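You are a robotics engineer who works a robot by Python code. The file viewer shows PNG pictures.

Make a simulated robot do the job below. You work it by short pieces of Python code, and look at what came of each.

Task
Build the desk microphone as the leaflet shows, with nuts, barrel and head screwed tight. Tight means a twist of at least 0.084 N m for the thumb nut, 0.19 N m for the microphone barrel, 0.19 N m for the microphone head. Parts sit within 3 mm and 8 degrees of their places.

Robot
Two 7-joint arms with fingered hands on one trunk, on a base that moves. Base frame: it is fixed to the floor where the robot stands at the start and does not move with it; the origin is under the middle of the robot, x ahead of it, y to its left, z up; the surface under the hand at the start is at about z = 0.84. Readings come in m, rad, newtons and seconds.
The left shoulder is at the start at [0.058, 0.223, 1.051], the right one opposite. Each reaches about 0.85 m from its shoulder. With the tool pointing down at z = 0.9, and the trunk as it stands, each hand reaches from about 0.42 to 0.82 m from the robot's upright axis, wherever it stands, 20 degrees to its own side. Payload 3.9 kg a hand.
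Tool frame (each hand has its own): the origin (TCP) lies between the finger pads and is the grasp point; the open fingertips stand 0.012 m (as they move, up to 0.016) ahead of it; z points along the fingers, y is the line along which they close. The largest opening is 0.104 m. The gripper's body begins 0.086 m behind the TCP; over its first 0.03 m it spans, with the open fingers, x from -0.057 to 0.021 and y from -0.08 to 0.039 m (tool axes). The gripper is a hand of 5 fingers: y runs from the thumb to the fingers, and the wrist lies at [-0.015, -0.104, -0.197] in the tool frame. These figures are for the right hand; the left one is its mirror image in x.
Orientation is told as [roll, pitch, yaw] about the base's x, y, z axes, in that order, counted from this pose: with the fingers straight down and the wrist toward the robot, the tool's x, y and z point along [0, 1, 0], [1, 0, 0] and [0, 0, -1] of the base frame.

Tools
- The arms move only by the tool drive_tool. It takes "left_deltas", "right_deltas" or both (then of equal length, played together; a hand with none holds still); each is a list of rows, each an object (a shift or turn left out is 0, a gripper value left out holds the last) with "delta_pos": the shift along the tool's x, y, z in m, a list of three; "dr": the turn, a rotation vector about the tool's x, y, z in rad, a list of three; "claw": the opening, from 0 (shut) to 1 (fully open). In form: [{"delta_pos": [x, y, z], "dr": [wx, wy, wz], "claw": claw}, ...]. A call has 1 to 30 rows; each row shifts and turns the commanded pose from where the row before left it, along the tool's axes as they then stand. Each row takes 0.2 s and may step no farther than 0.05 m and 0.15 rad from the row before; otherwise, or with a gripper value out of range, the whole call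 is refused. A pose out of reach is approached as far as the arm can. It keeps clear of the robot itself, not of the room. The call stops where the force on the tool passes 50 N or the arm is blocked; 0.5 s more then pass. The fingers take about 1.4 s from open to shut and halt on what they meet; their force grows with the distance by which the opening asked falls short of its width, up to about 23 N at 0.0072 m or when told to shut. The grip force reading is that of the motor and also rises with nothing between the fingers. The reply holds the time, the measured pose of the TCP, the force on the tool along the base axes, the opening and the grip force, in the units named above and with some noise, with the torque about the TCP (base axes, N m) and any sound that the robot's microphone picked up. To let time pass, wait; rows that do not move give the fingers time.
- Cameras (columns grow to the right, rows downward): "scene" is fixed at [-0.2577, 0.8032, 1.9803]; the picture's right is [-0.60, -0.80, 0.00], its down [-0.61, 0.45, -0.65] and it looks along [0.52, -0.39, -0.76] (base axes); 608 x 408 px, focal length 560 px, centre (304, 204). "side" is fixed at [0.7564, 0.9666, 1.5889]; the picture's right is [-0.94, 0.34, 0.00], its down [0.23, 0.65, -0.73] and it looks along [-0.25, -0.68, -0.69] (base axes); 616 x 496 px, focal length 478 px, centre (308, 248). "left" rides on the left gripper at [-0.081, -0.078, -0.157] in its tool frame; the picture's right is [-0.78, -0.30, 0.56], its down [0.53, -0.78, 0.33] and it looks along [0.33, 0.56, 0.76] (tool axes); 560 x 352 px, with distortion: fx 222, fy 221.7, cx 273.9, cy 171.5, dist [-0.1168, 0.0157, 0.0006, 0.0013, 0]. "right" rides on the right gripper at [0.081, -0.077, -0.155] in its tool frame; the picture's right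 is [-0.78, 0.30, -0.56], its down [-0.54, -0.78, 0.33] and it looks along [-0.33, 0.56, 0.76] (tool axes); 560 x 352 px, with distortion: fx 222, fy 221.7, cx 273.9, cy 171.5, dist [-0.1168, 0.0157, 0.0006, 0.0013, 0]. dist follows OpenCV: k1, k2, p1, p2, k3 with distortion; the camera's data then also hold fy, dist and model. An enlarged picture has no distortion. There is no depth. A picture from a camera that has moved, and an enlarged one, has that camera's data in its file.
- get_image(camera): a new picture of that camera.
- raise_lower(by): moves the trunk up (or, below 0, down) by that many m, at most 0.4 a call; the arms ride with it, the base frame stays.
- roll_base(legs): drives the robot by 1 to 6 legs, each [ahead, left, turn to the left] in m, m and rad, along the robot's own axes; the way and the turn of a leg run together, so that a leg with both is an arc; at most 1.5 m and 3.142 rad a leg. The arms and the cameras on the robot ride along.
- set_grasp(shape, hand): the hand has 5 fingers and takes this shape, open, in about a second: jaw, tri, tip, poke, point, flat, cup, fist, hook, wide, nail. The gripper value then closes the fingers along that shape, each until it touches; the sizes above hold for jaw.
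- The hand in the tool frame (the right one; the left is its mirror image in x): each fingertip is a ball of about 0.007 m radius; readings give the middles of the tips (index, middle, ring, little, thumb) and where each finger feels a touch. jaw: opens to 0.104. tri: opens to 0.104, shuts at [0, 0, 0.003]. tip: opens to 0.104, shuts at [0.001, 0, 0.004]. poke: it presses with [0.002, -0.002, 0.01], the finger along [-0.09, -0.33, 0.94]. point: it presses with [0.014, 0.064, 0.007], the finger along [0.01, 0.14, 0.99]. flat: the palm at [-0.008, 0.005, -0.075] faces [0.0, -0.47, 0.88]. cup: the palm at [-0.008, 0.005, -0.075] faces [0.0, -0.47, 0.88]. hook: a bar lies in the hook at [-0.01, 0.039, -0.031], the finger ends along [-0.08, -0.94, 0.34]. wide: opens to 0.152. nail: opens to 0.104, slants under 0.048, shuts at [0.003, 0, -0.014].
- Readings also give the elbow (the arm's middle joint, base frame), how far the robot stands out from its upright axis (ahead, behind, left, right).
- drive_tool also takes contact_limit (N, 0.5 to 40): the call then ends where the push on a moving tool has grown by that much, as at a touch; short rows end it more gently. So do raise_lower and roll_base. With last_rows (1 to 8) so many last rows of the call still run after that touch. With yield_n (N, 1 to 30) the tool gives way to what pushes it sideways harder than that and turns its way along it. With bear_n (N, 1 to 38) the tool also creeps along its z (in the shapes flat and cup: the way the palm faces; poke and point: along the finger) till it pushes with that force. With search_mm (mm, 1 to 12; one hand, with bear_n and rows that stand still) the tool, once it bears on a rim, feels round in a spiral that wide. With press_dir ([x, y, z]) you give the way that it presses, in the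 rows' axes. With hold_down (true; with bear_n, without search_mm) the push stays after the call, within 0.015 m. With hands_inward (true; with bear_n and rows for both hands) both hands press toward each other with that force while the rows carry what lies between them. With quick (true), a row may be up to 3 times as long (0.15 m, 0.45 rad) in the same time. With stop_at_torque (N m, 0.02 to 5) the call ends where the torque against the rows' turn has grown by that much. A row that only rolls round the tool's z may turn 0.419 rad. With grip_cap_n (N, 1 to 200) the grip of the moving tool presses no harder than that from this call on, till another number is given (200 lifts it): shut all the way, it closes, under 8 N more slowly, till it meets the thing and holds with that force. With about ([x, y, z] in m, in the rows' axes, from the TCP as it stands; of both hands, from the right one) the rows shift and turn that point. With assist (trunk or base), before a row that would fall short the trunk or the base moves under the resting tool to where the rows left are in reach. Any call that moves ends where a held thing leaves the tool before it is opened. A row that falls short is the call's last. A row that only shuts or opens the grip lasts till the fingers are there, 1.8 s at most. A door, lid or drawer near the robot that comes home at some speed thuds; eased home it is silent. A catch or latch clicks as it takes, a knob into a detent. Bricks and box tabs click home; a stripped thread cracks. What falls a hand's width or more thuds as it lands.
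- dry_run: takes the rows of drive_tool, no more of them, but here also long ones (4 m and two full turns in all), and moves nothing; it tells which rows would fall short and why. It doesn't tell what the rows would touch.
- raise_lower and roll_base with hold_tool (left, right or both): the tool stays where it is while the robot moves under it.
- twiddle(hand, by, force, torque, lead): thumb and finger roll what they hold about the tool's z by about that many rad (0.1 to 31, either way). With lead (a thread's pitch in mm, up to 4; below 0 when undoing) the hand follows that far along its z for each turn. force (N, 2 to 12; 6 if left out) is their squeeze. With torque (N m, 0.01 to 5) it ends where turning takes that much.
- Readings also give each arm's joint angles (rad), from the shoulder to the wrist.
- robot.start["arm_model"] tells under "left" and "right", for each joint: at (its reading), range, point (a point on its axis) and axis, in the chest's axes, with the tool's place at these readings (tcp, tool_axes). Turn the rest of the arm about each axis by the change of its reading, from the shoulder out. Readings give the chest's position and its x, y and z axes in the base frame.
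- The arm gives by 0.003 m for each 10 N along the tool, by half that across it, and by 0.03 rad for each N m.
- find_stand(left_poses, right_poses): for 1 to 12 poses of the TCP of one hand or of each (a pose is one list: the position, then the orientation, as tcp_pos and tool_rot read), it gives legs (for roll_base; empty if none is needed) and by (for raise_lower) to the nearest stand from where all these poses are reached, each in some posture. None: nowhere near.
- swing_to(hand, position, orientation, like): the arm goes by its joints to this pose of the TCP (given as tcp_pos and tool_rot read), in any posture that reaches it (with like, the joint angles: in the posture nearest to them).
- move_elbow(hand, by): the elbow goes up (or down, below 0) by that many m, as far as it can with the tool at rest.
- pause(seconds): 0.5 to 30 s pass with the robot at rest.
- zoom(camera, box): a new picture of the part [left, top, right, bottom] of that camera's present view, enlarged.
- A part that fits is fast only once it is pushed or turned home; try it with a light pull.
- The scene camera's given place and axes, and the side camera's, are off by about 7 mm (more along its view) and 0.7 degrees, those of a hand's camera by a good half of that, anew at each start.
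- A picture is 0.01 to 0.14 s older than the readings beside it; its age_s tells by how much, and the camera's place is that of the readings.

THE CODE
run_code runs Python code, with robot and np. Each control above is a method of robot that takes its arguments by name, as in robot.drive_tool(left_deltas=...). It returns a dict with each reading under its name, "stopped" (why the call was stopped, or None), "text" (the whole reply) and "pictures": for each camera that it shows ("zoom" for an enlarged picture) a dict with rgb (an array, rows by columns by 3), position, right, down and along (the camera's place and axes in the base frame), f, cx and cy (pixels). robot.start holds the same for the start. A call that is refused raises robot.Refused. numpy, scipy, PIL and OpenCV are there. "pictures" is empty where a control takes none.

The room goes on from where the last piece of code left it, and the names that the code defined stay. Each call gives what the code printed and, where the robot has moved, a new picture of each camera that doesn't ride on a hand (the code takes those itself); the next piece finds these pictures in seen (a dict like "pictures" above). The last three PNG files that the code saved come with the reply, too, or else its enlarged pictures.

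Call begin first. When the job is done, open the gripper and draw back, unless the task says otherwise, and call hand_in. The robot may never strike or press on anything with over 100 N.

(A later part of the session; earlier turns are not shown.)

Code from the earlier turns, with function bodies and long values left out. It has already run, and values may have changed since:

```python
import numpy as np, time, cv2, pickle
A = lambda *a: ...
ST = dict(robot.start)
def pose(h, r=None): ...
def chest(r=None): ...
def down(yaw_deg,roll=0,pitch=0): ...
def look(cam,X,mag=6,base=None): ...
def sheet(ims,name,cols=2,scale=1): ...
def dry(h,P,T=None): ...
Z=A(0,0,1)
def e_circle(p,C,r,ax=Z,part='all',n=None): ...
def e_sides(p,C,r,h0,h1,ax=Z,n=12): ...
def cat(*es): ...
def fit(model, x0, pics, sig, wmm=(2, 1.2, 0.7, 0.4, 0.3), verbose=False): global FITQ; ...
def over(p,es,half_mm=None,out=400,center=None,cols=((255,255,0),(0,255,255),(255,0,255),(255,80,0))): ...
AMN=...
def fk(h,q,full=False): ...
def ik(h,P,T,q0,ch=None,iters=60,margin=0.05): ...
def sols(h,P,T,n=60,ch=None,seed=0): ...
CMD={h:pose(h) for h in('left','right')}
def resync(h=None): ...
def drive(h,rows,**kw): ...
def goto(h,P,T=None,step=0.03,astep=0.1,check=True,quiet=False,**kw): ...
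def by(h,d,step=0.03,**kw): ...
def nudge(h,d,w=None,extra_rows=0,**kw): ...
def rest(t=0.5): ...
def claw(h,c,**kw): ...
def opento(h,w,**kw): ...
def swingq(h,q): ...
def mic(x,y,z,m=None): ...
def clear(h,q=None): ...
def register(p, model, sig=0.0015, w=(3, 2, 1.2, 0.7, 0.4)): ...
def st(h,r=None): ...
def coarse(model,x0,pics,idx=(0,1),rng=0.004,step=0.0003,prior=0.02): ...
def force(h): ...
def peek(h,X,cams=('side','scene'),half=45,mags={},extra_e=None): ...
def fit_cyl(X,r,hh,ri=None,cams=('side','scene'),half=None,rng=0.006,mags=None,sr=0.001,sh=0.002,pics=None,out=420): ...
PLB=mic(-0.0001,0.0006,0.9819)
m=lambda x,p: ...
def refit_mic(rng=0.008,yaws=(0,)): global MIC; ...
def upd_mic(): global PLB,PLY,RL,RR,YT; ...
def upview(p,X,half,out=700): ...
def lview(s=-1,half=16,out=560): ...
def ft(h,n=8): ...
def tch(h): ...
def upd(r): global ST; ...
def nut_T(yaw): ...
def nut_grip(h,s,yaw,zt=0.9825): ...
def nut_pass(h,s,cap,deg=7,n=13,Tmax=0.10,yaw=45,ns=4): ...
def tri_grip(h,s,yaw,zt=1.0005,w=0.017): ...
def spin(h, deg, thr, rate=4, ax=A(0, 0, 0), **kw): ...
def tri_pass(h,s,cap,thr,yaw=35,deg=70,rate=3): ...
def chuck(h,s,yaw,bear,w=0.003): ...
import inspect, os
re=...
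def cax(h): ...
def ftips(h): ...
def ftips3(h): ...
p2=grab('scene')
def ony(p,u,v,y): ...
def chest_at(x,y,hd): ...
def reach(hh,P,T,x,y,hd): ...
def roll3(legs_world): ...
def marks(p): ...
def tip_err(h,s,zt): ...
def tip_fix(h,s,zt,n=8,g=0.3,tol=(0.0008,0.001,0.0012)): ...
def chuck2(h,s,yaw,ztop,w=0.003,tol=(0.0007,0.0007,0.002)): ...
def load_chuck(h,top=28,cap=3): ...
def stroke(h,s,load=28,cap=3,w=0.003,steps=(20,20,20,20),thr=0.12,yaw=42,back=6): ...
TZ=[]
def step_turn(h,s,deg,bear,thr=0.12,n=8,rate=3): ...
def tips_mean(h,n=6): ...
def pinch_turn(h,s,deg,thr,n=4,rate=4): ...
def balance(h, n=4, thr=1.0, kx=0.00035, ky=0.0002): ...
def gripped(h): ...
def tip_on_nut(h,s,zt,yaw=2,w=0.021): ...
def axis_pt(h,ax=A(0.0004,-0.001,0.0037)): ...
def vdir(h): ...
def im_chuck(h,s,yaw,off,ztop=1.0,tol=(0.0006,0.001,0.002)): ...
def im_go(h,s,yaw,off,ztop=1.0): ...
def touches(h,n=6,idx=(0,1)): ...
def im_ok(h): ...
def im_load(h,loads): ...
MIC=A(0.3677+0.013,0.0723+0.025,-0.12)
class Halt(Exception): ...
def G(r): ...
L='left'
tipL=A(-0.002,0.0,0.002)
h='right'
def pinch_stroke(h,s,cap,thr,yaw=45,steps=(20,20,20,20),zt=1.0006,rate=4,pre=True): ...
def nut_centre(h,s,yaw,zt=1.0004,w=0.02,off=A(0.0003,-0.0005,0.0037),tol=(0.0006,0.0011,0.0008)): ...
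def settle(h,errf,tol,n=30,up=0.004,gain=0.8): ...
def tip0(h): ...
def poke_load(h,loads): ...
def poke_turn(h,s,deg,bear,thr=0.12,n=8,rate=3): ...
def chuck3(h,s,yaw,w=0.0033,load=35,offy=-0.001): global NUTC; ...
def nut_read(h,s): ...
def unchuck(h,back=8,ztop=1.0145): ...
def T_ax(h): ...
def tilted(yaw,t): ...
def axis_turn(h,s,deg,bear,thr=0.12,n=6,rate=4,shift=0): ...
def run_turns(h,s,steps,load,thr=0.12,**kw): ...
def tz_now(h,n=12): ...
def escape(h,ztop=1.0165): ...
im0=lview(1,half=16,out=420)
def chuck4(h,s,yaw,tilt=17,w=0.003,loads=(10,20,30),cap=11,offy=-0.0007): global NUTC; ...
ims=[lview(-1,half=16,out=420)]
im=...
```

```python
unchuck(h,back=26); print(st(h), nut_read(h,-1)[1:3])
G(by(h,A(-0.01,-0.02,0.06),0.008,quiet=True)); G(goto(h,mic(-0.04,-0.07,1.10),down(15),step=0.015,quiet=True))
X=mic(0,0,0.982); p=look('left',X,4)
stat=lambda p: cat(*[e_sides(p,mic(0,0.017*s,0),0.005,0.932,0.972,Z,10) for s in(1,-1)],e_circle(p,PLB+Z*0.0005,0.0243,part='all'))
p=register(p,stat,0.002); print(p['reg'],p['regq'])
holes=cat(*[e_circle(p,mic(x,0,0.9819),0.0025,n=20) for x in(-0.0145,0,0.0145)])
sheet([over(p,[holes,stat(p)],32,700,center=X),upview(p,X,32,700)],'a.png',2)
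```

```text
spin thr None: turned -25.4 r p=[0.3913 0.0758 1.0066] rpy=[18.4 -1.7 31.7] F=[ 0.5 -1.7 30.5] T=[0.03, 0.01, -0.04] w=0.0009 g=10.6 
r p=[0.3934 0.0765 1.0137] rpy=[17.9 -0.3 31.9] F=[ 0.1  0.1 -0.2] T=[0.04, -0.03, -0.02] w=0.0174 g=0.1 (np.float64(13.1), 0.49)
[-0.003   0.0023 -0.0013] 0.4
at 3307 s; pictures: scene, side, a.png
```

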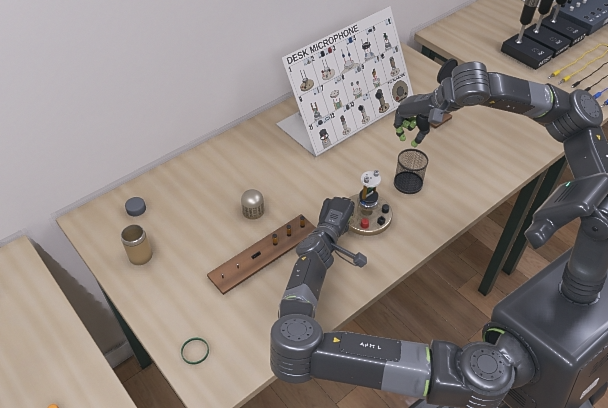

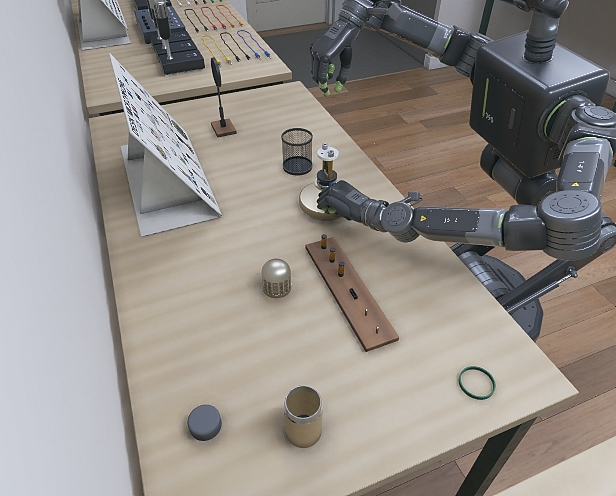

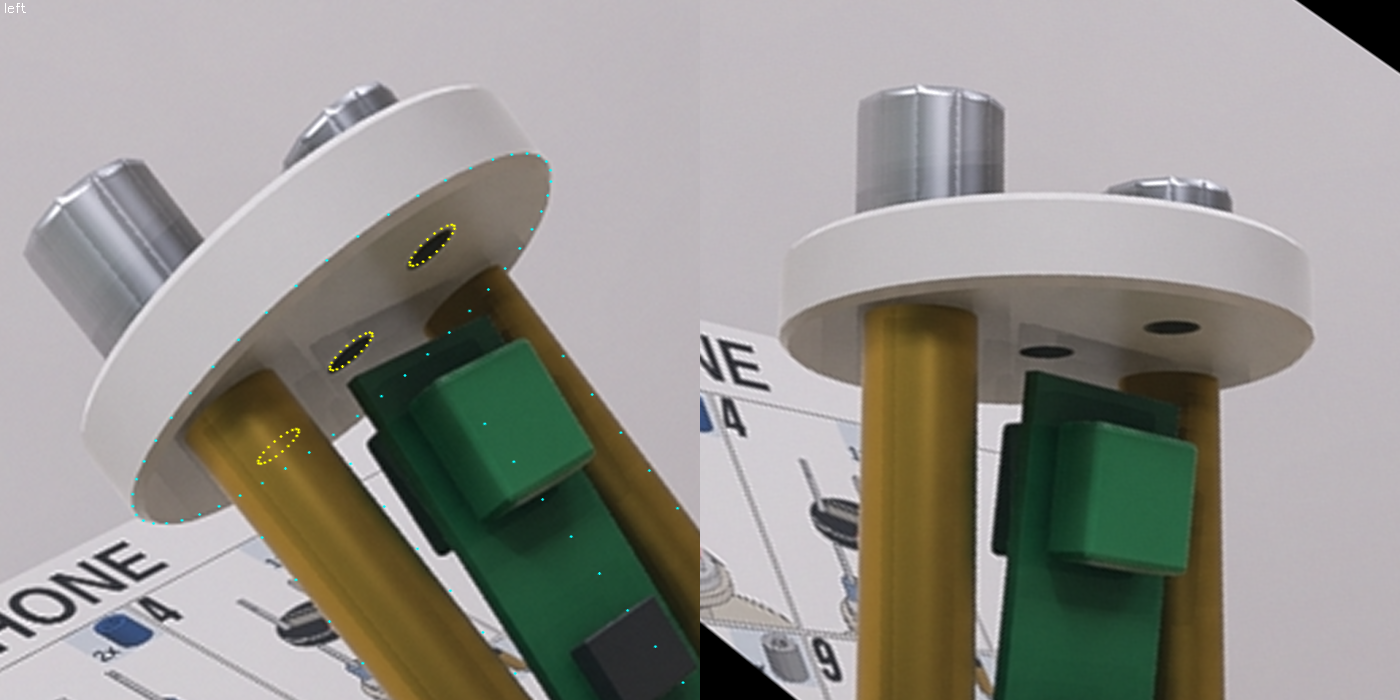

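```python
def release_hold(L='left'):
    for k in range(20):
        F=force(L)
        if F[2]<0.8: break
        nudge(L,np.r_[np.clip(F[:2]*0.00012,-0.0005,0.0005),np.clip(F[2]*0.00018,0.0008,0.0025)],extra_rows=2)
    resync(L); G(by(L,A(0,0,0.008),0.003,quiet=True,contact_limit=3)); print(st(L),tch(L))
rest(); release_hold()
G(by(L,A(-0.005,0.04,0.03),0.008,quiet=True,contact_limit=3)); G(by(L,A(-0.05,0.08,0.10),0.02,quiet=True)); rest()
ims=refit_mic(rng=0.004)
X=mic(0,0,0.85); PS=[look(c,X,5) for c in('side','scene')]
m=lambda x,p: e_circle(p,mic(0,0,0.8425),x[0],part='near',n=60)
x=coarse(m,A(0.066,0),PS,idx=(0,),rng=0.008); x=fit(m,x,PS,[0.001,0.001],(1.5,1,0.6)); print('base r',x,FITQ); RB=x[0]
sheet(ims[:2]+[over(p,m(x,p),90,450,center=X) for p in PS],'a.png',4)
```

```text
l p=[0.4075 0.1401 0.8751] rpy=[ -0.1 -40.3 -59.9] F=[ 0.3 -0.5 -0.2] T=[-0.01, 0.0, 0.0] w=0.0001 g=0.0 [None, None, None, None, None]
MIC [0.3914 0.0927 0.0521] moved [-0.2  0.4] 0.0 [0.3, 0.59, 0.84, 0.94]
base r [0.0678 0.    ] [0.34, 0.84]
at 3324 s; pictures: scene, side, a.png
```

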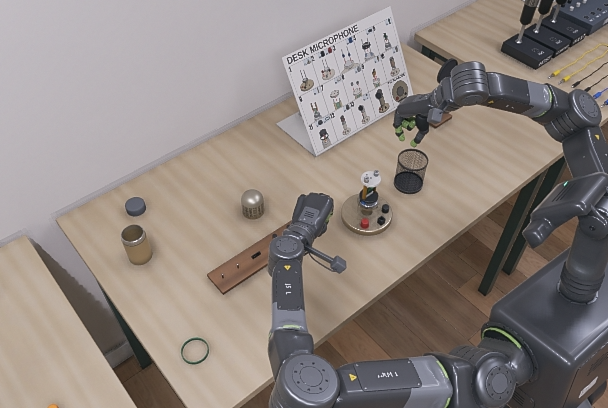

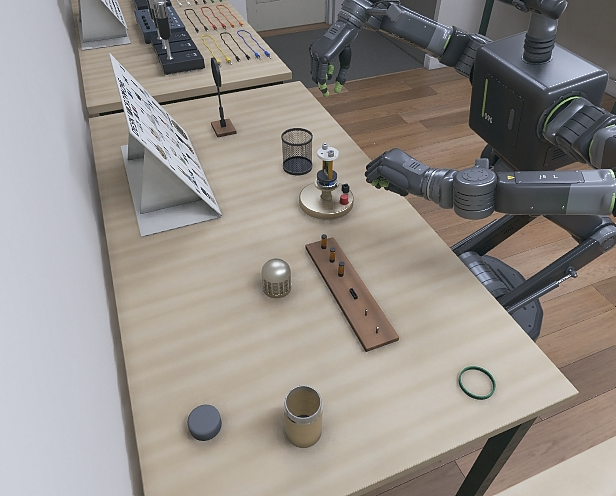

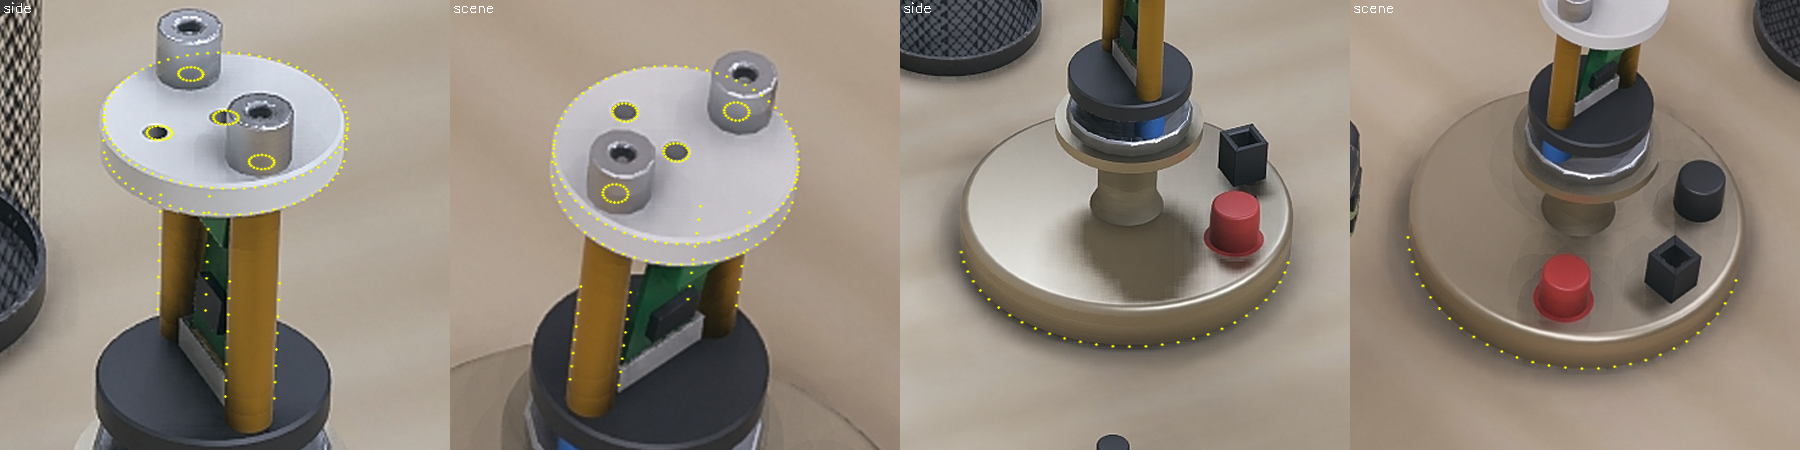

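```python
M0=A(0.3678,0.0753); d=M0-MIC[:2]; dist=np.linalg.norm(d); u=np.r_[d/dist,0]; TL=down(-60,0,-28)
X0=mic(0,0,0.854)-u*(RB+0.007+0.006); print(X0,dist)
G(goto(L,X0+A(0,0.01,0.09)-TL@tipL,TL,step=0.02,quiet=True)); G(goto(L,X0+A(0,0,0.02)-TL@tipL,TL,step=0.01,quiet=True,contact_limit=3)); G(goto(L,X0-TL@tipL,TL,step=0.004,quiet=True,contact_limit=3)); rest(); print(st(L))
r=by(L,u*0.012,0.002,contact_limit=2.5); print(tch(L)); 
sheet(peek(L,X0,('side','scene','left'),half=70,mags={'side':5,'scene':5,'left':2}),'a.png',3)
```

```text
[0.4564 0.1405 0.854 ] 0.029279072036936273
l p=[0.458  0.1437 0.8562] rpy=[  0.  -27.5 -59.9] F=[ 0.2  0.3 -0.1] T=[0.0, -0.01, -0.03] w=0.0001 g=0.0
l p=[0.45   0.1388 0.8556] rpy=[  0.  -27.5 -59.9] F=[1.2 0.6 0. ] T=[0.02, 0.01, 0.0] w=0.0001 g=0.1 STOP=stopped in row 7 (left hand): touch 
[[-8.1, 1.6, -0.3], None, None, None, None]
at 3336 s; pictures: scene, side, a.png
```

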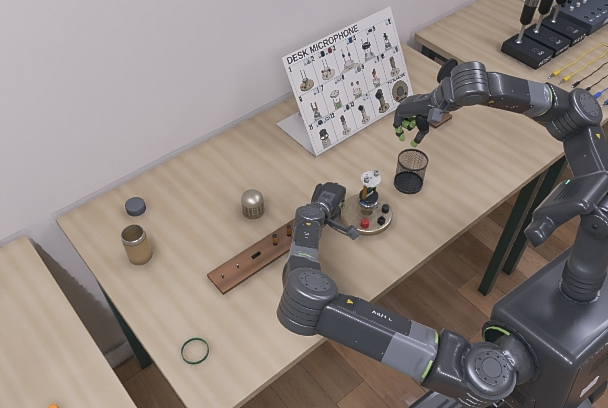

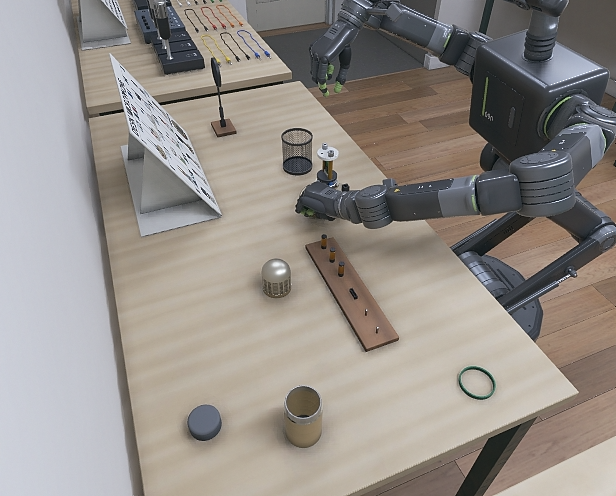

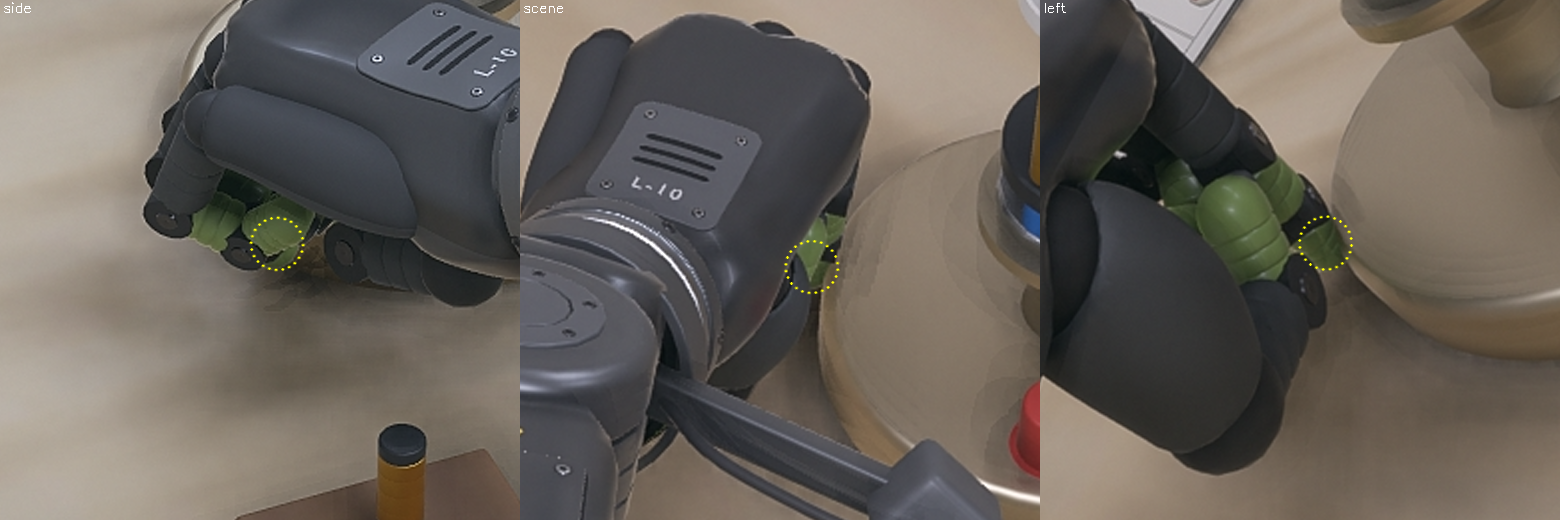

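```python
nudge(L,A(0,0,-0.0015))
for k in range(3):
    r=by(L,u*0.012,0.002,contact_limit=20); print(tch(L)[0],tip0(L)*1000)
    if r['stopped'] or np.linalg.norm(force(L))>22: break
resync(L); by(L,-u*0.016,0.003,quiet=True); print(st(L),tch(L)); assert all(t is None for t in tch(L))
G(by(L,A(0,0.005,0.05),0.01,quiet=True,contact_limit=3)); G(by(L,A(-0.08,0.12,0.12),0.02,quiet=True)); rest()
MIC=A(*(MIC[:2]+u[:2]*0.025),MIC[2]); upd_mic(); ims=refit_mic(rng=0.012,yaws=(0,-4,4)); ims=refit_mic(rng=0.002,yaws=(0,-2,2))
sheet(ims,'a.png',4)
```

```text
l p=[0.4443 0.1346 0.8538] rpy=[  0.1 -27.5 -59.8] F=[6.7 5.6 1. ] T=[-0.01, 0.03, 0.01] w=0.0001 g=0.1 
[-7.3, 2.3, -1.7] [-2.1  1.8  3.1]
l p=[0.4358 0.1274 0.8542] rpy=[  0.2 -27.6 -59.6] F=[8.8 6.  0.6] T=[-0.02, 0.04, 0.0] w=0.0001 g=0.0 
[-7.1, 1.1, -3.9] [-1.8 -0.9  3.1]
l p=[0.4253 0.1207 0.8538] rpy=[  0.2 -27.6 -59.5] F=[7.3 5.8 1.2] T=[-0.03, 0.05, 0.0] w=0.0001 g=0.0 
[-5.7, 2.6, -1.4] [-1.2  1.2  2.7]
l p=[0.4348 0.125  0.853 ] rpy=[ -0.1 -27.6 -59.9] F=[-0.9 -0.5  0.2] T=[0.02, -0.01, 0.0] w=0.0001 g=0.0 [None, None, None, None, None]
MIC [0.3672 0.0755 0.0742] moved [-4.  -2.4] 1.3 [0.37, 0.56, 0.82, 0.99]
MIC [0.3673 0.0755 0.0747] moved [ 0. -0.] 0.0 [0.34, 0.56, 0.62, 0.98]
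at 3350 s; pictures: scene, side, a.png
```

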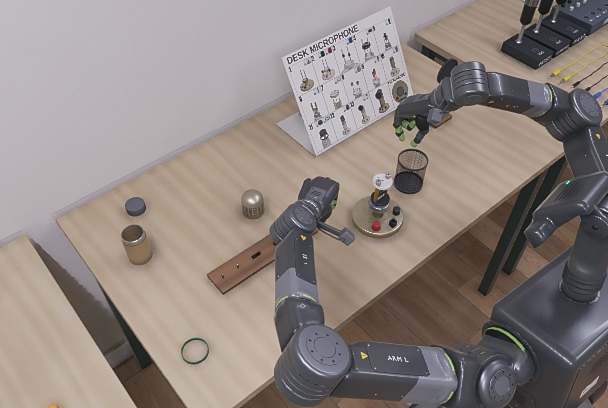

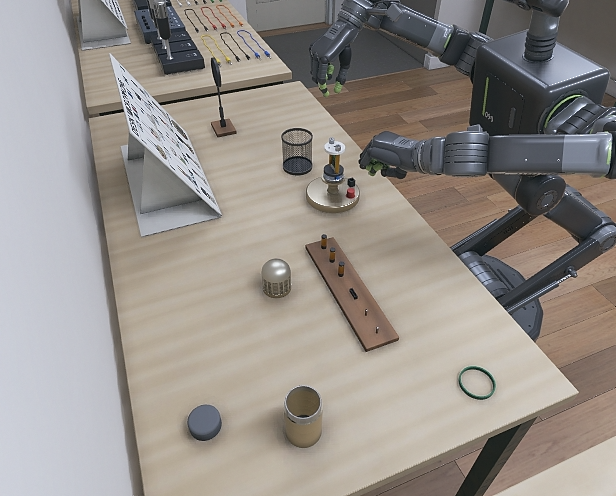

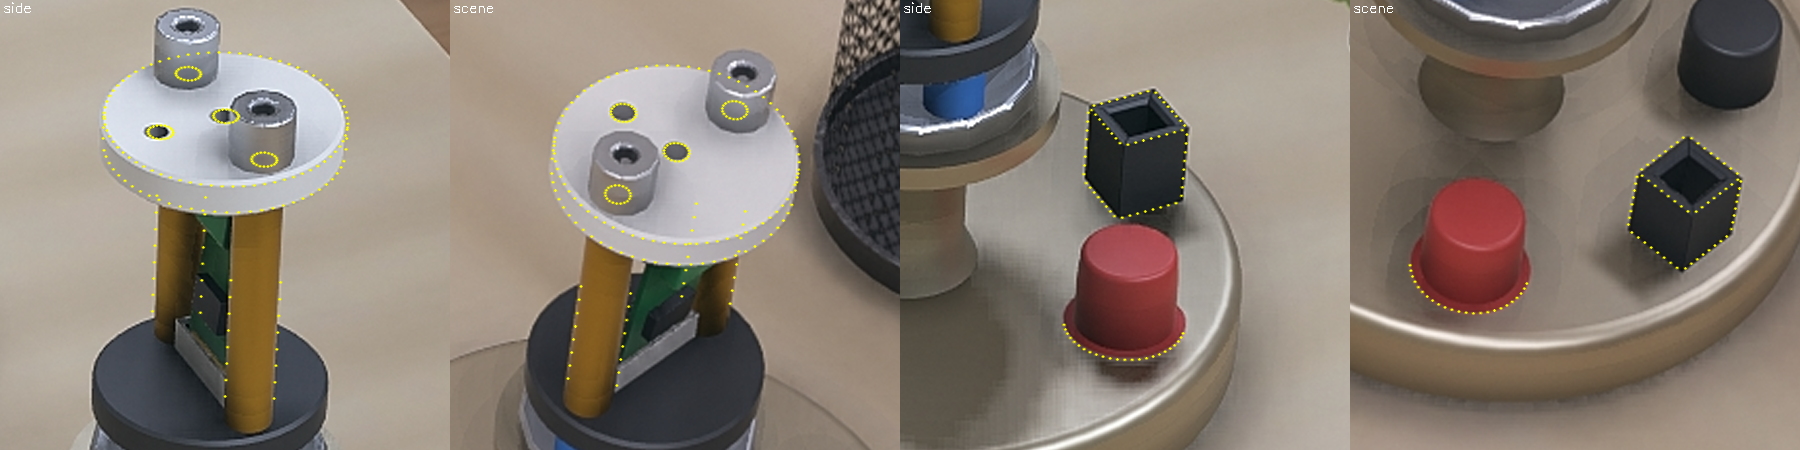

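```python
Xb,Yb,_=ST['robot x, y, heading']
G(goto(L,A(Xb+0.36,Yb+0.43,1.13),down(10),quiet=True))
COIL=[A(0.4606,0.2542,0.853),A(0.4589,0.2991,0.853),A(0.4571,0.3441,0.853)]
p=look('side',COIL[1]+Z*0.015,6); p2=look('scene',COIL[1]+Z*0.015,6)
import glob
print(sorted(glob.glob('*.png'))[:5], [f for f in os.listdir('.') if not f[0].isdigit()][:60])
sheet([upview(p,COIL[1]+Z*0.015,65,700),upview(p2,COIL[1]+Z*0.015,65,700)],'a.png',2)
```

```text
DRY: left hand would fall short: row 3, 4, 5, 6, 7, 8, 9, 10 (row 3: joint 1, 3, 7 at its end (1 is at the shoulder); short by 0.007 m and 0.035 rad; another posture of the arm reaches the last pose; with assist the robot looks for a place from which the rows are in reach)
Traceback (most recent call last):
  File "code310", line 2, in <module>
    G(goto(L,A(Xb+0.36,Yb+0.43,1.13),down(10),quiet=True))
      ~~~~^^^^^^^^^^^^^^^^^^^^^^^^^^^^^^^^^^^^^^^^^^^^^^^
RuntimeError: out of reach
at 3350 s; pictures: scene, side
```

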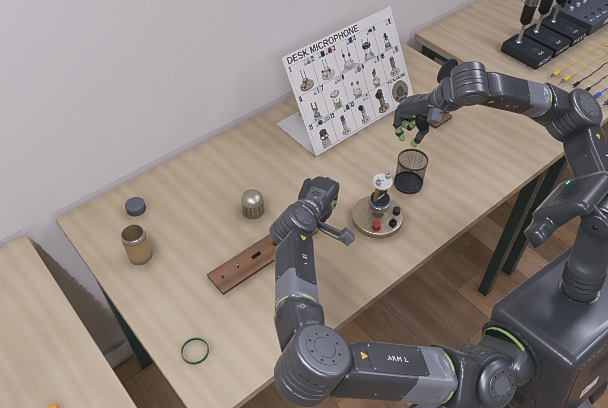

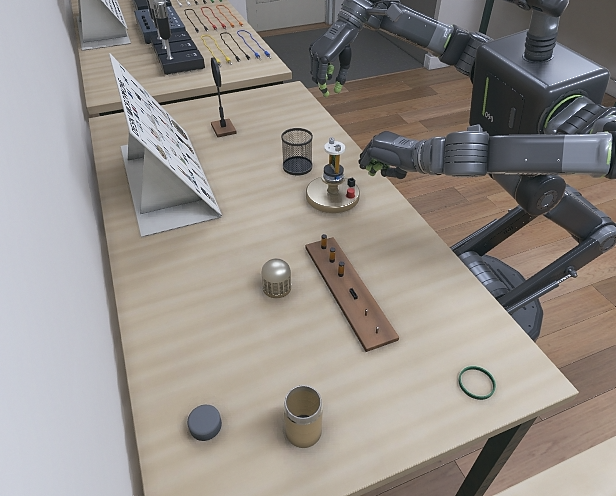

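```python
print(st(L),ST['left_joint angles'],ST['left_elbow'],AMN[L]['rg'].round(2).tolist())
for P,T in ((A(0.36,0.30,1.10),down(-10,0,-30)),(A(0.36,0.30,1.10),down(0,0,-50)),(A(0.36,0.35,1.12),down(-30,0,0)),(A(0.30,0.40,1.12),down(0,0,-30))):
    print(P,dry(L,P,T)['text'].split('\n')[0][:170])
for q,el,mg in sols(L,A(Xb+0.36,Yb+0.43,1.13),down(10),40)[:8]: print(q.round(2),el.round(2),round(mg,2))
```

```text
l p=[0.3546 0.2499 1.026 ] rpy=[  0.1 -27.7 -59.8] F=[ 0.1 -0.5 -0.4] T=[-0.04, 0.01, 0.02] w=0.0001 g=0.1 [2.595, 0.976, -2.416, 1.784, -0.23, 0.506, 2.086] [0.0168, 0.572, 1.1926] [[-1.15, 2.97], [-0.4, 2.57], [-2.57, 2.57], [0.03, 2.51], [-2.86, 2.86], [-2.01, 2.01], [-3.0, 3.0]]
[0.36 0.3  1.1 ] left hand would fall short: row 7 (row 7: joint 5, 6, 7 at its end (1 is at the shoulder); short by 0.007 m and 0.07 rad; another posture of the arm reaches the last pose
[0.36 0.3  1.1 ] left hand would fall short: row 7, 8 (row 7: joint 5, 7 at its end (1 is at the shoulder); short by 0.005 m and 0.07 rad; another posture of the arm reaches the last pose
[0.36 0.35 1.12] every row is in reach
[0.3  0.4  1.12] left hand would fall short: row 5, 6, 7, 8 (row 5: joint 6, 7 at its end (1 is at the shoulder); short by 0.023 m and 0.14 rad; another posture of the arm reaches the las
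[ 0.76  1.97  0.08  1.93 -1.29  1.52 -2.61] [-0.18  0.61  1.17] 0.4
[ 0.12  1.68  0.96  1.93  1.64 -1.85  0.6 ] [-0.11  0.63  1.11] 0.15
[-0.41  1.66  1.54  1.93 -1.53  1.91 -2.54] [-0.09  0.63  1.1 ] 0.09
[ 2.43 -0.31  1.29  1.93  1.41  1.71  1.65] [0.11 0.22 1.26] 0.09
[ 2.9   1.48 -1.79  1.93  1.62 -1.9   0.6 ] [-0.1   0.63  1.1 ] 0.07
[ 2.79 -0.34  1.67  1.93 -1.96 -1.36 -1.39] [0.03 0.22 1.33] 0.06
[ 2.38  1.47 -1.23  1.93  1.59 -1.95  0.6 ] [-0.08  0.63  1.09] 0.06
[ 0.68  2.51 -0.28  1.93  2.31 -1.01  0.24] [-0.24  0.51  1.29] 0.06
at 3350 s; pictures: scene, side
```

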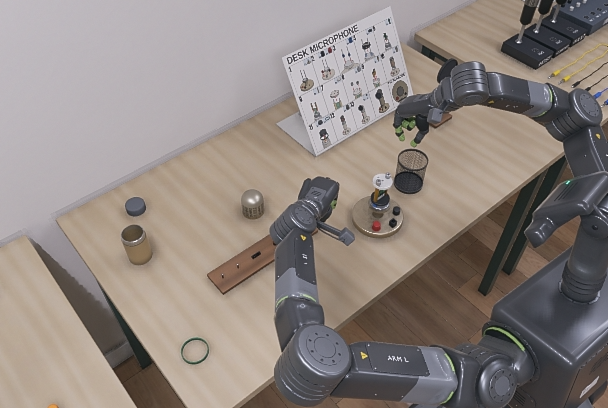

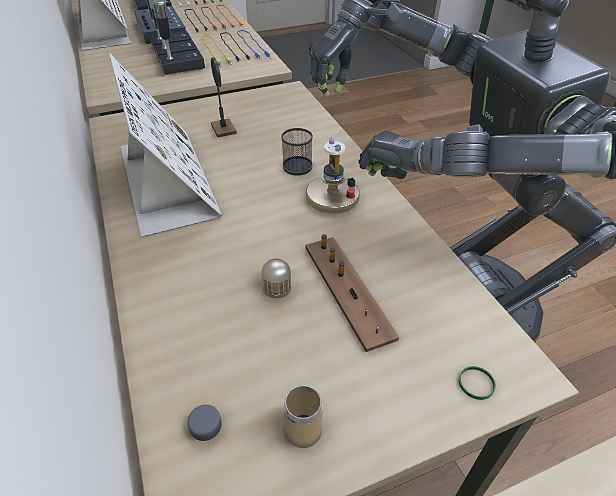

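```python
G(goto(L,A(0.36,0.35,1.12),down(-30),step=0.02,quiet=True)); print(st(L),ST['left_joint angles'],ST['left_elbow'])
for P,T in ((A(Xb+0.36,Yb+0.43,1.13),down(10)),(A(Xb+0.36,Yb+0.43,1.13),down(-20)),(A(Xb+0.42,Yb+0.45,1.13),down(-10)),(A(Xb+0.40,Yb+0.50,1.13),down(20)),(A(0.405,0.22,0.985),down(0,0,-60))):
    print(P,dry(L,P,T)['text'].split('\n')[0][:170])
```

```text
l p=[0.3592 0.3492 1.1183] rpy=[ -0.2  -0.1 -30.3] F=[-0.5  0.1 -0.4] T=[-0.04, 0.02, -0.03] w=0.0001 g=0.1 [2.862, 0.761, -2.475, 1.485, -0.787, 1.033, 3.025] [-0.0035, 0.5242, 1.2718]
[0.1712 0.5192 1.13  ] left hand would fall short: row 1, 2, 3, 4, 5, 6 (row 1: joint 1, 3, 7 at its end (1 is at the shoulder); short by 0.032 m and 0.087 rad; another posture of the arm reach
[0.1712 0.5192 1.13  ] left hand would fall short: row 1, 2, 3, 4, 5, 6 (row 1: joint 1, 3, 7 at its end (1 is at the shoulder); short by 0.014 m and 0.017 rad; another posture of the arm reach
[0.2312 0.5392 1.13  ] left hand would fall short: row 1, 2, 3, 4, 5, 6 (row 1: joint 1, 3, 7 at its end (1 is at the shoulder); short by 0.01 m and 0.017 rad; another posture of the arm reache
[0.2112 0.5892 1.13  ] left hand would fall short: row 1, 2, 3, 4, 5, 6, 7 (row 1: joint 3, 7 at its end (1 is at the shoulder); short by 0.029 m and 0.105 rad; another posture of the arm reach
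[0.405 0.22  0.985] left hand would fall short: row 1, 2, 3, 4, 5, 6, 7, 8, 9 (row 1: joint 3, 7 at its end (1 is at the shoulder); short by 0.015 m and 0.087 rad; another posture of the arm
at 3353 s; pictures: scene, side
```

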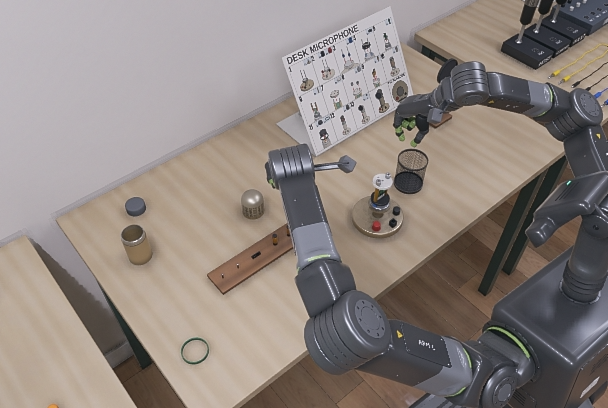

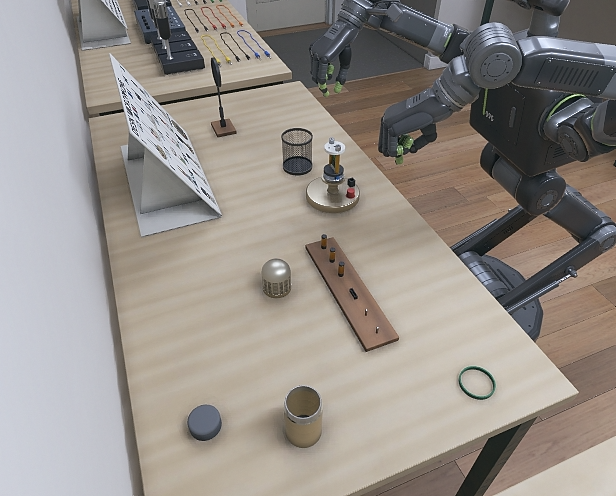

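```python
def swing_report(h,q1,n=9):
    q0=np.array(ST[h+'_joint angles']); cp,cR=chest(); out=[]
    for s in np.linspace(0,1,n):
        p,t,pts,_=fk(h,q0+s*(np.array(q1)-q0),True); P=cR@p+cp; T=cR@t; cam=P+T@A(-0.081 if h=='left' else 0.081,-0.078,-0.157)
        out.append(np.r_[P,cam[2],cR@pts[3]+cp])
    return np.array(out).round(2)
S=sols(L,A(0.26,0.55,1.17),down(-10,0,-15),60)
for q,el,mg in S[:10]: print(q.round(2),el.round(2),round(mg,2),'min z',swing_report(L,q)[:,[2,3]].min(0),'min y',swing_report(L,q)[:,1].min())
```

```text
[ 0.48  1.87  0.32  1.63  1.93 -1.26  0.02] [-0.13  0.62  1.16] 0.7 min z [1.12 1.25] min y 0.25
[ 2.43  1.44 -1.37  1.63  1.66 -1.55  0.09] [-0.07  0.63  1.1 ] 0.46 min z [1.12 1.28] min y 0.27
[ 0.56  2.2  -0.1   1.63  2.35 -0.95 -0.2 ] [-0.17  0.58  1.24] 0.36 min z [1.12 1.2 ] min y 0.27
[ 2.63 -0.1   1.59  1.63  1.59  1.67  1.53] [0.08 0.29 1.31] 0.3 min z [1.12 1.28] min y 0.06
[ 2.71  1.44 -1.68  1.63  1.69 -1.51  0.09] [-0.08  0.63  1.11] 0.26 min z [1.12 1.28] min y 0.28
[ 1.56  1.23 -0.23  1.63  1.4  -1.84  0.08] [-0.    0.61  1.05] 0.16 min z [1.12 1.28] min y 0.2
[ 2.85 -0.07  1.84  1.63 -1.77 -1.43 -1.59] [0.02 0.3  1.35] 0.12 min z [1.12 1.28] min y 0.03
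[ 0.47  2.48 -0.34  1.63 -0.29  0.79  2.6 ] [-0.18  0.52  1.3 ] 0.08 min z [1.   1.13] min y 0.33
[-1.07  1.72  2.19  1.63  1.61 -1.61  0.09] [-0.06  0.63  1.09] 0.08 min z [1.12 1.23] min y 0.2
[ 0.55  2.21 -0.12  1.63 -0.77  0.94  2.93] [-0.18  0.58  1.24] 0.07 min z [1.02 1.17] min y 0.32
at 3353 s; pictures: none, as the robot has not moved
```

```python
print(swing_report(L,S[1][0]))
G(swingq(L,S[1][0]))
G(goto(L,A(Xb+0.36,Yb+0.45,1.13),down(10),quiet=True)); print(ST['left_joint angles'],ST['left_elbow'])
COIL=[A(0.4606,0.2542,0.853),A(0.4589,0.2991,0.853),A(0.4571,0.3441,0.853)]
p=look('side',COIL[1]+Z*0.015,6); p2=look('scene',COIL[1]+Z*0.015,6)
print([f for f in os.listdir('.') if not f[0].isdigit()][:60])
sheet([upview(p,COIL[1]+Z*0.015,65,700),upview(p2,COIL[1]+Z*0.015,65,700)],'a.png',2)
```

```text
[[ 0.36  0.35  1.12  1.28 -0.    0.52  1.27]
 [ 0.39  0.28  1.19  1.3   0.    0.54  1.25]
 [ 0.41  0.27  1.29  1.31 -0.    0.56  1.23]
 [ 0.42  0.32  1.37  1.34 -0.01  0.58  1.2 ]
 [ 0.43  0.41  1.39  1.36 -0.01  0.59  1.18]
 [ 0.43  0.5   1.36  1.36 -0.02  0.6   1.16]
 [ 0.4   0.55  1.3   1.35 -0.04  0.62  1.14]
 [ 0.34  0.56  1.22  1.32 -0.05  0.62  1.12]
 [ 0.26  0.55  1.17  1.3  -0.07  0.63  1.1 ]]
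l p=[0.2606 0.5497 1.1689] rpy=[  0.1 -15.  -10. ] F=[ 0.1 -0.2  0.9] T=[-0.03, 0.01, -0.02] w=0.0001 g=0.0 [0.553, 2.049, 0.061, 1.627, 2.14, -1.084, -0.066] 
[0.759, 2.281, -0.178, 1.887, 2.094, -1.213, 0.34] [-0.2246, 0.5659, 1.2399]
['now.json', '.link', 'lib9.py', 'lib3.py', '.new', 'a.png', 'lib4.py', '.mark', 'lib8.py', 'c.png', 'lib11.py', 'z0.png', '.shown', 'z1.png', 'lib10.py', 'lib6.py', 'lib0.py', 'lib2.py', 'printed.txt', 'lib5.py', 'left.png', 'lib7.py', 'pics', 'z2.png', 'lib1.py', 'b.png', 'right.png']
at 3362 s; pictures: scene, side, a.png
```

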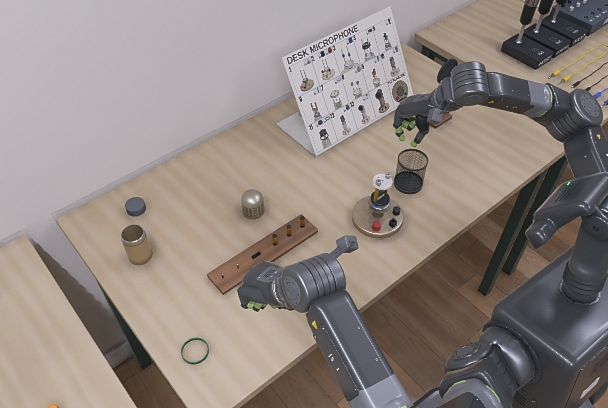

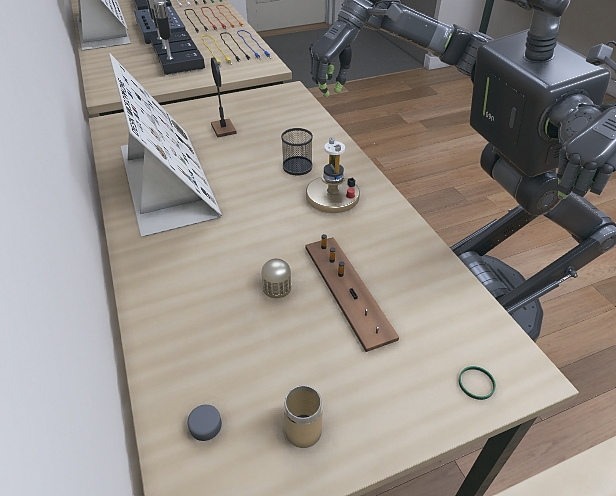

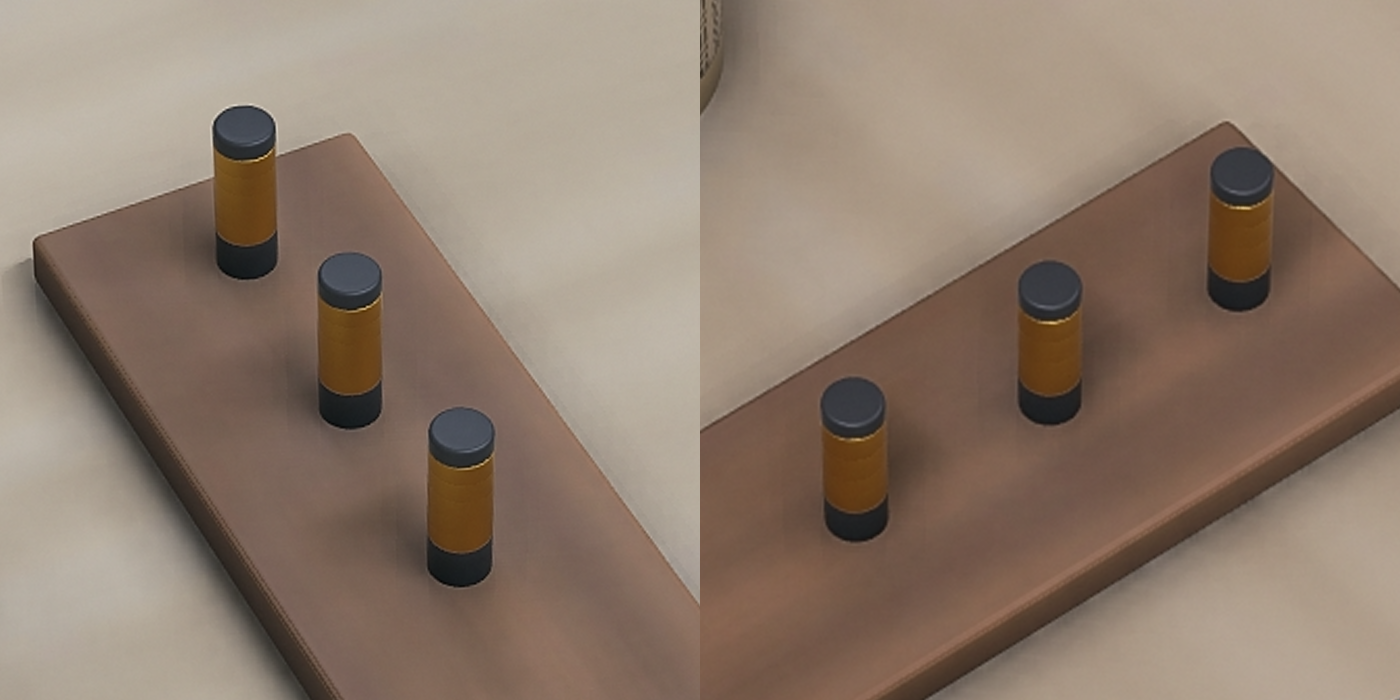

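```python
ims=[]
for c in COIL:
    x,im=fit_cyl(c,0.006,0.034,rng=0.002,sr=0.0005,sh=0.001); ims+=im[:1]
import linecache; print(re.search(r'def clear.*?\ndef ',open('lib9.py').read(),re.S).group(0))
h='right'; print(ST['right_joint angles'])
for c in COIL:
    for yw in (20,45):
        q,e,el=ik(h,c+Z*0.032,down(yw),ST['right_joint angles'],iters=150); print(c,yw,round(e*1000,1),el.round(2),clear(h,q))
for yw in (60,75,90): print(yw,dry(h,mic(0,0,1.03),down(yw))['text'].split('\n')[0][:150])
sheet(ims,'a.png',3)
```

```text
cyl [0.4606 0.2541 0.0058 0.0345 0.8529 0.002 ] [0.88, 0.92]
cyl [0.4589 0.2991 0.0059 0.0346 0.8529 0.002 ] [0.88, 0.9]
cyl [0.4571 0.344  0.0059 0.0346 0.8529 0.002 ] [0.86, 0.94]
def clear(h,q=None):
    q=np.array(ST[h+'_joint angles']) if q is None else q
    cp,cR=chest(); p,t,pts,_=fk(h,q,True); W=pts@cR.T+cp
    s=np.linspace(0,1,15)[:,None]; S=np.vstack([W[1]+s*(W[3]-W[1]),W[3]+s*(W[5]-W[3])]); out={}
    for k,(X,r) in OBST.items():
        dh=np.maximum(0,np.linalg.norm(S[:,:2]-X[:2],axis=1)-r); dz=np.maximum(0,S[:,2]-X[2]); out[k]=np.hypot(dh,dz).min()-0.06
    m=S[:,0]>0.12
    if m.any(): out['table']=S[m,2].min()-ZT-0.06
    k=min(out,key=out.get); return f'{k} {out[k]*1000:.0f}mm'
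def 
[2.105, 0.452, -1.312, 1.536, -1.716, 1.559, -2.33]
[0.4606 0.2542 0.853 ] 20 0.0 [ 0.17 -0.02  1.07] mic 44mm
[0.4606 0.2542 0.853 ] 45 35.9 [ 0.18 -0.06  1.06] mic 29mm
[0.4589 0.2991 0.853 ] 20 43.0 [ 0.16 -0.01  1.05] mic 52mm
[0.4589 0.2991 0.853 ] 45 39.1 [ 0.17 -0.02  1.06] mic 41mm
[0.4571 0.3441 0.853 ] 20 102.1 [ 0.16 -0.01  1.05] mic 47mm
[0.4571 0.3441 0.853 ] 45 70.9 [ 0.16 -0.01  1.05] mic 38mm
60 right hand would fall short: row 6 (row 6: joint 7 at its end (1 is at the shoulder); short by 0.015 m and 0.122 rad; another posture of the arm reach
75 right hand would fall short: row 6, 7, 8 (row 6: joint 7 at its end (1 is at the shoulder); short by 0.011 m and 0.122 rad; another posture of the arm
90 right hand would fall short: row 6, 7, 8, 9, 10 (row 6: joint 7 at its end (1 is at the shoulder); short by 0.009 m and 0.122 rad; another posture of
at 3362 s; pictures: scene, side, a.png
```

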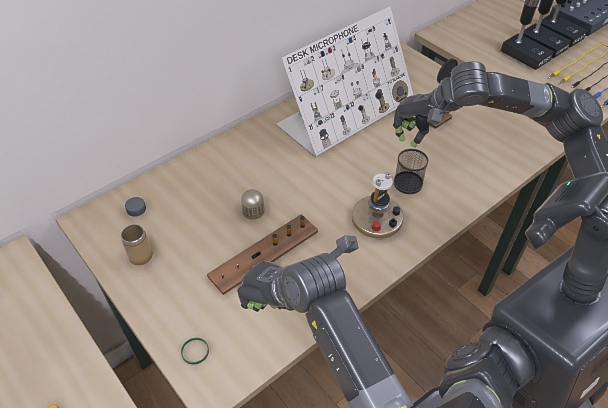

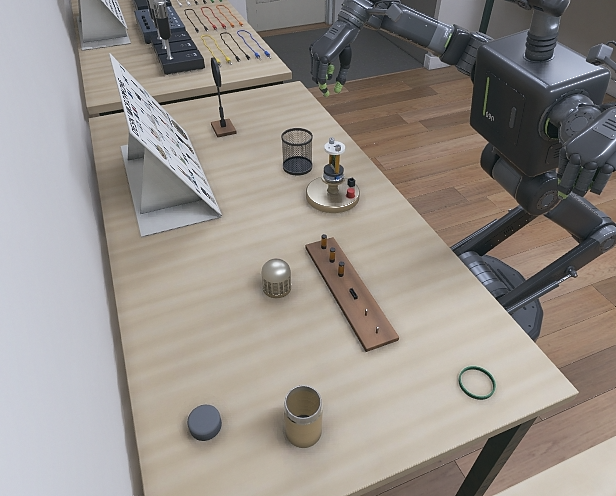

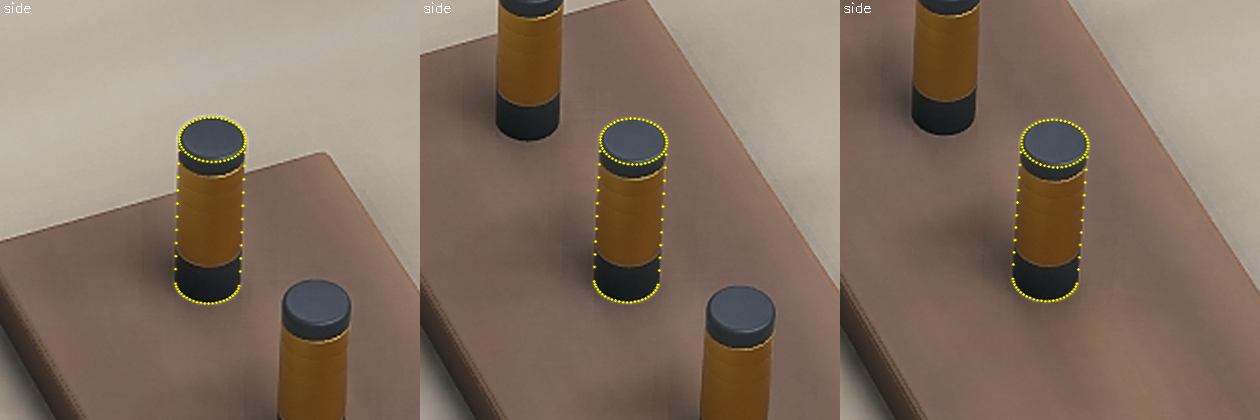

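```python
G(goto(h,A(0.27,-0.10,1.17),down(10,0,-10),step=0.02,quiet=True))
S=sols(h,A(0.27,-0.10,1.19),down(10,0,-10),80)
for q,el,mg in S[:10]:
    R_=swing_report(h,q); ok=[round(ik(h,mic(0,0,1.03),down(yw),q,iters=150)[1]*1000,1) for yw in(-40,0,40,75,100)]
    print(q.round(2),el.round(2),round(mg,2),'min z',R_[:,[2,3]].min(0),'x,y max',R_[:,:2].max(0),'y min',R_[:,1].min(),ok)
```

```text
[ 2.54  0.85 -1.52  1.83 -1.48  1.49 -2.31] [ 0.01 -0.37  1.22] 0.43 min z [1.17 1.31] x,y max [ 0.27 -0.1 ] y min -0.1 [np.float64(0.0), np.float64(0.0), np.float64(0.1), np.float64(259.3), np.float64(325.4)]
[ 2.6   0.85 -1.6   1.83  1.69 -1.45  0.83] [ 0.   -0.37  1.23] 0.37 min z [1.17 1.29] x,y max [0.35 0.08] y min -0.1 [np.float64(0.0), np.float64(0.0), np.float64(0.2), np.float64(0.0), np.float64(0.1)]
[-0.75  2.3   1.81  1.83  1.59 -1.6   0.84] [ 0.04 -0.37  1.2 ] 0.26 min z [1.17 1.31] x,y max [ 0.32 -0.06] y min -0.4 [np.float64(165.2), np.float64(158.6), np.float64(112.7), np.float64(100.3), np.float64(90.8)]
[-0.24  2.34  1.13  1.83 -1.28  1.23 -2.36] [-0.04 -0.36  1.27] 0.23 min z [1.12 1.29] x,y max [ 0.28 -0.1 ] y min -0.35 [np.float64(165.2), np.float64(165.4), np.float64(112.1), np.float64(111.6), np.float64(206.0)]
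[ 2.16  0.77 -1.01  1.83  1.45 -1.79  0.83] [ 0.08 -0.36  1.17] 0.22 min z [1.17 1.3 ] x,y max [0.35 0.08] y min -0.1 [np.float64(0.0), np.float64(0.0), np.float64(0.1), np.float64(0.0), np.float64(0.0)]
[ 2.13  0.76 -0.98  1.83 -1.7   1.81 -2.31] [ 0.08 -0.36  1.16] 0.2 min z [1.17 1.31] x,y max [ 0.27 -0.1 ] y min -0.1 [np.float64(0.0), np.float64(0.0), np.float64(0.1), np.float64(263.9), np.float64(313.3)]
[-1.03  2.4   2.2   1.83  1.42 -1.83  0.83] [ 0.08 -0.35  1.16] 0.12 min z [1.17 1.31] x,y max [ 0.32 -0.07] y min -0.39 [np.float64(262.6), np.float64(159.3), np.float64(121.5), np.float64(83.9), np.float64(90.8)]
[ 2.88  0.81 -1.97  1.83  1.85 -1.25  0.79] [-0.04 -0.36  1.27] 0.09 min z [1.17 1.28] x,y max [0.34 0.1 ] y min -0.1 [np.float64(0.0), np.float64(0.0), np.float64(0.0), np.float64(0.0), np.float64(0.2)]
[ 2.88  0.81 -1.98  1.83 -1.29  1.24 -2.35] [-0.04 -0.36  1.27] 0.08 min z [1.17 1.31] x,y max [ 0.27 -0.08] y min -0.1 [np.float64(0.0), np.float64(0.0), np.float64(0.0), np.float64(263.4), np.float64(283.9)]
[ 0.06  2.52  0.69  1.83 -0.99  0.95 -2.5 ] [-0.1  -0.32  1.33] 0.05 min z [1.13 1.29] x,y max [ 0.27 -0.1 ] y min -0.35 [np.float64(276.4), np.float64(169.5), np.float64(113.7), np.float64(111.6), np.float64(206.0)]
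at 3364 s; pictures: scene, side
```

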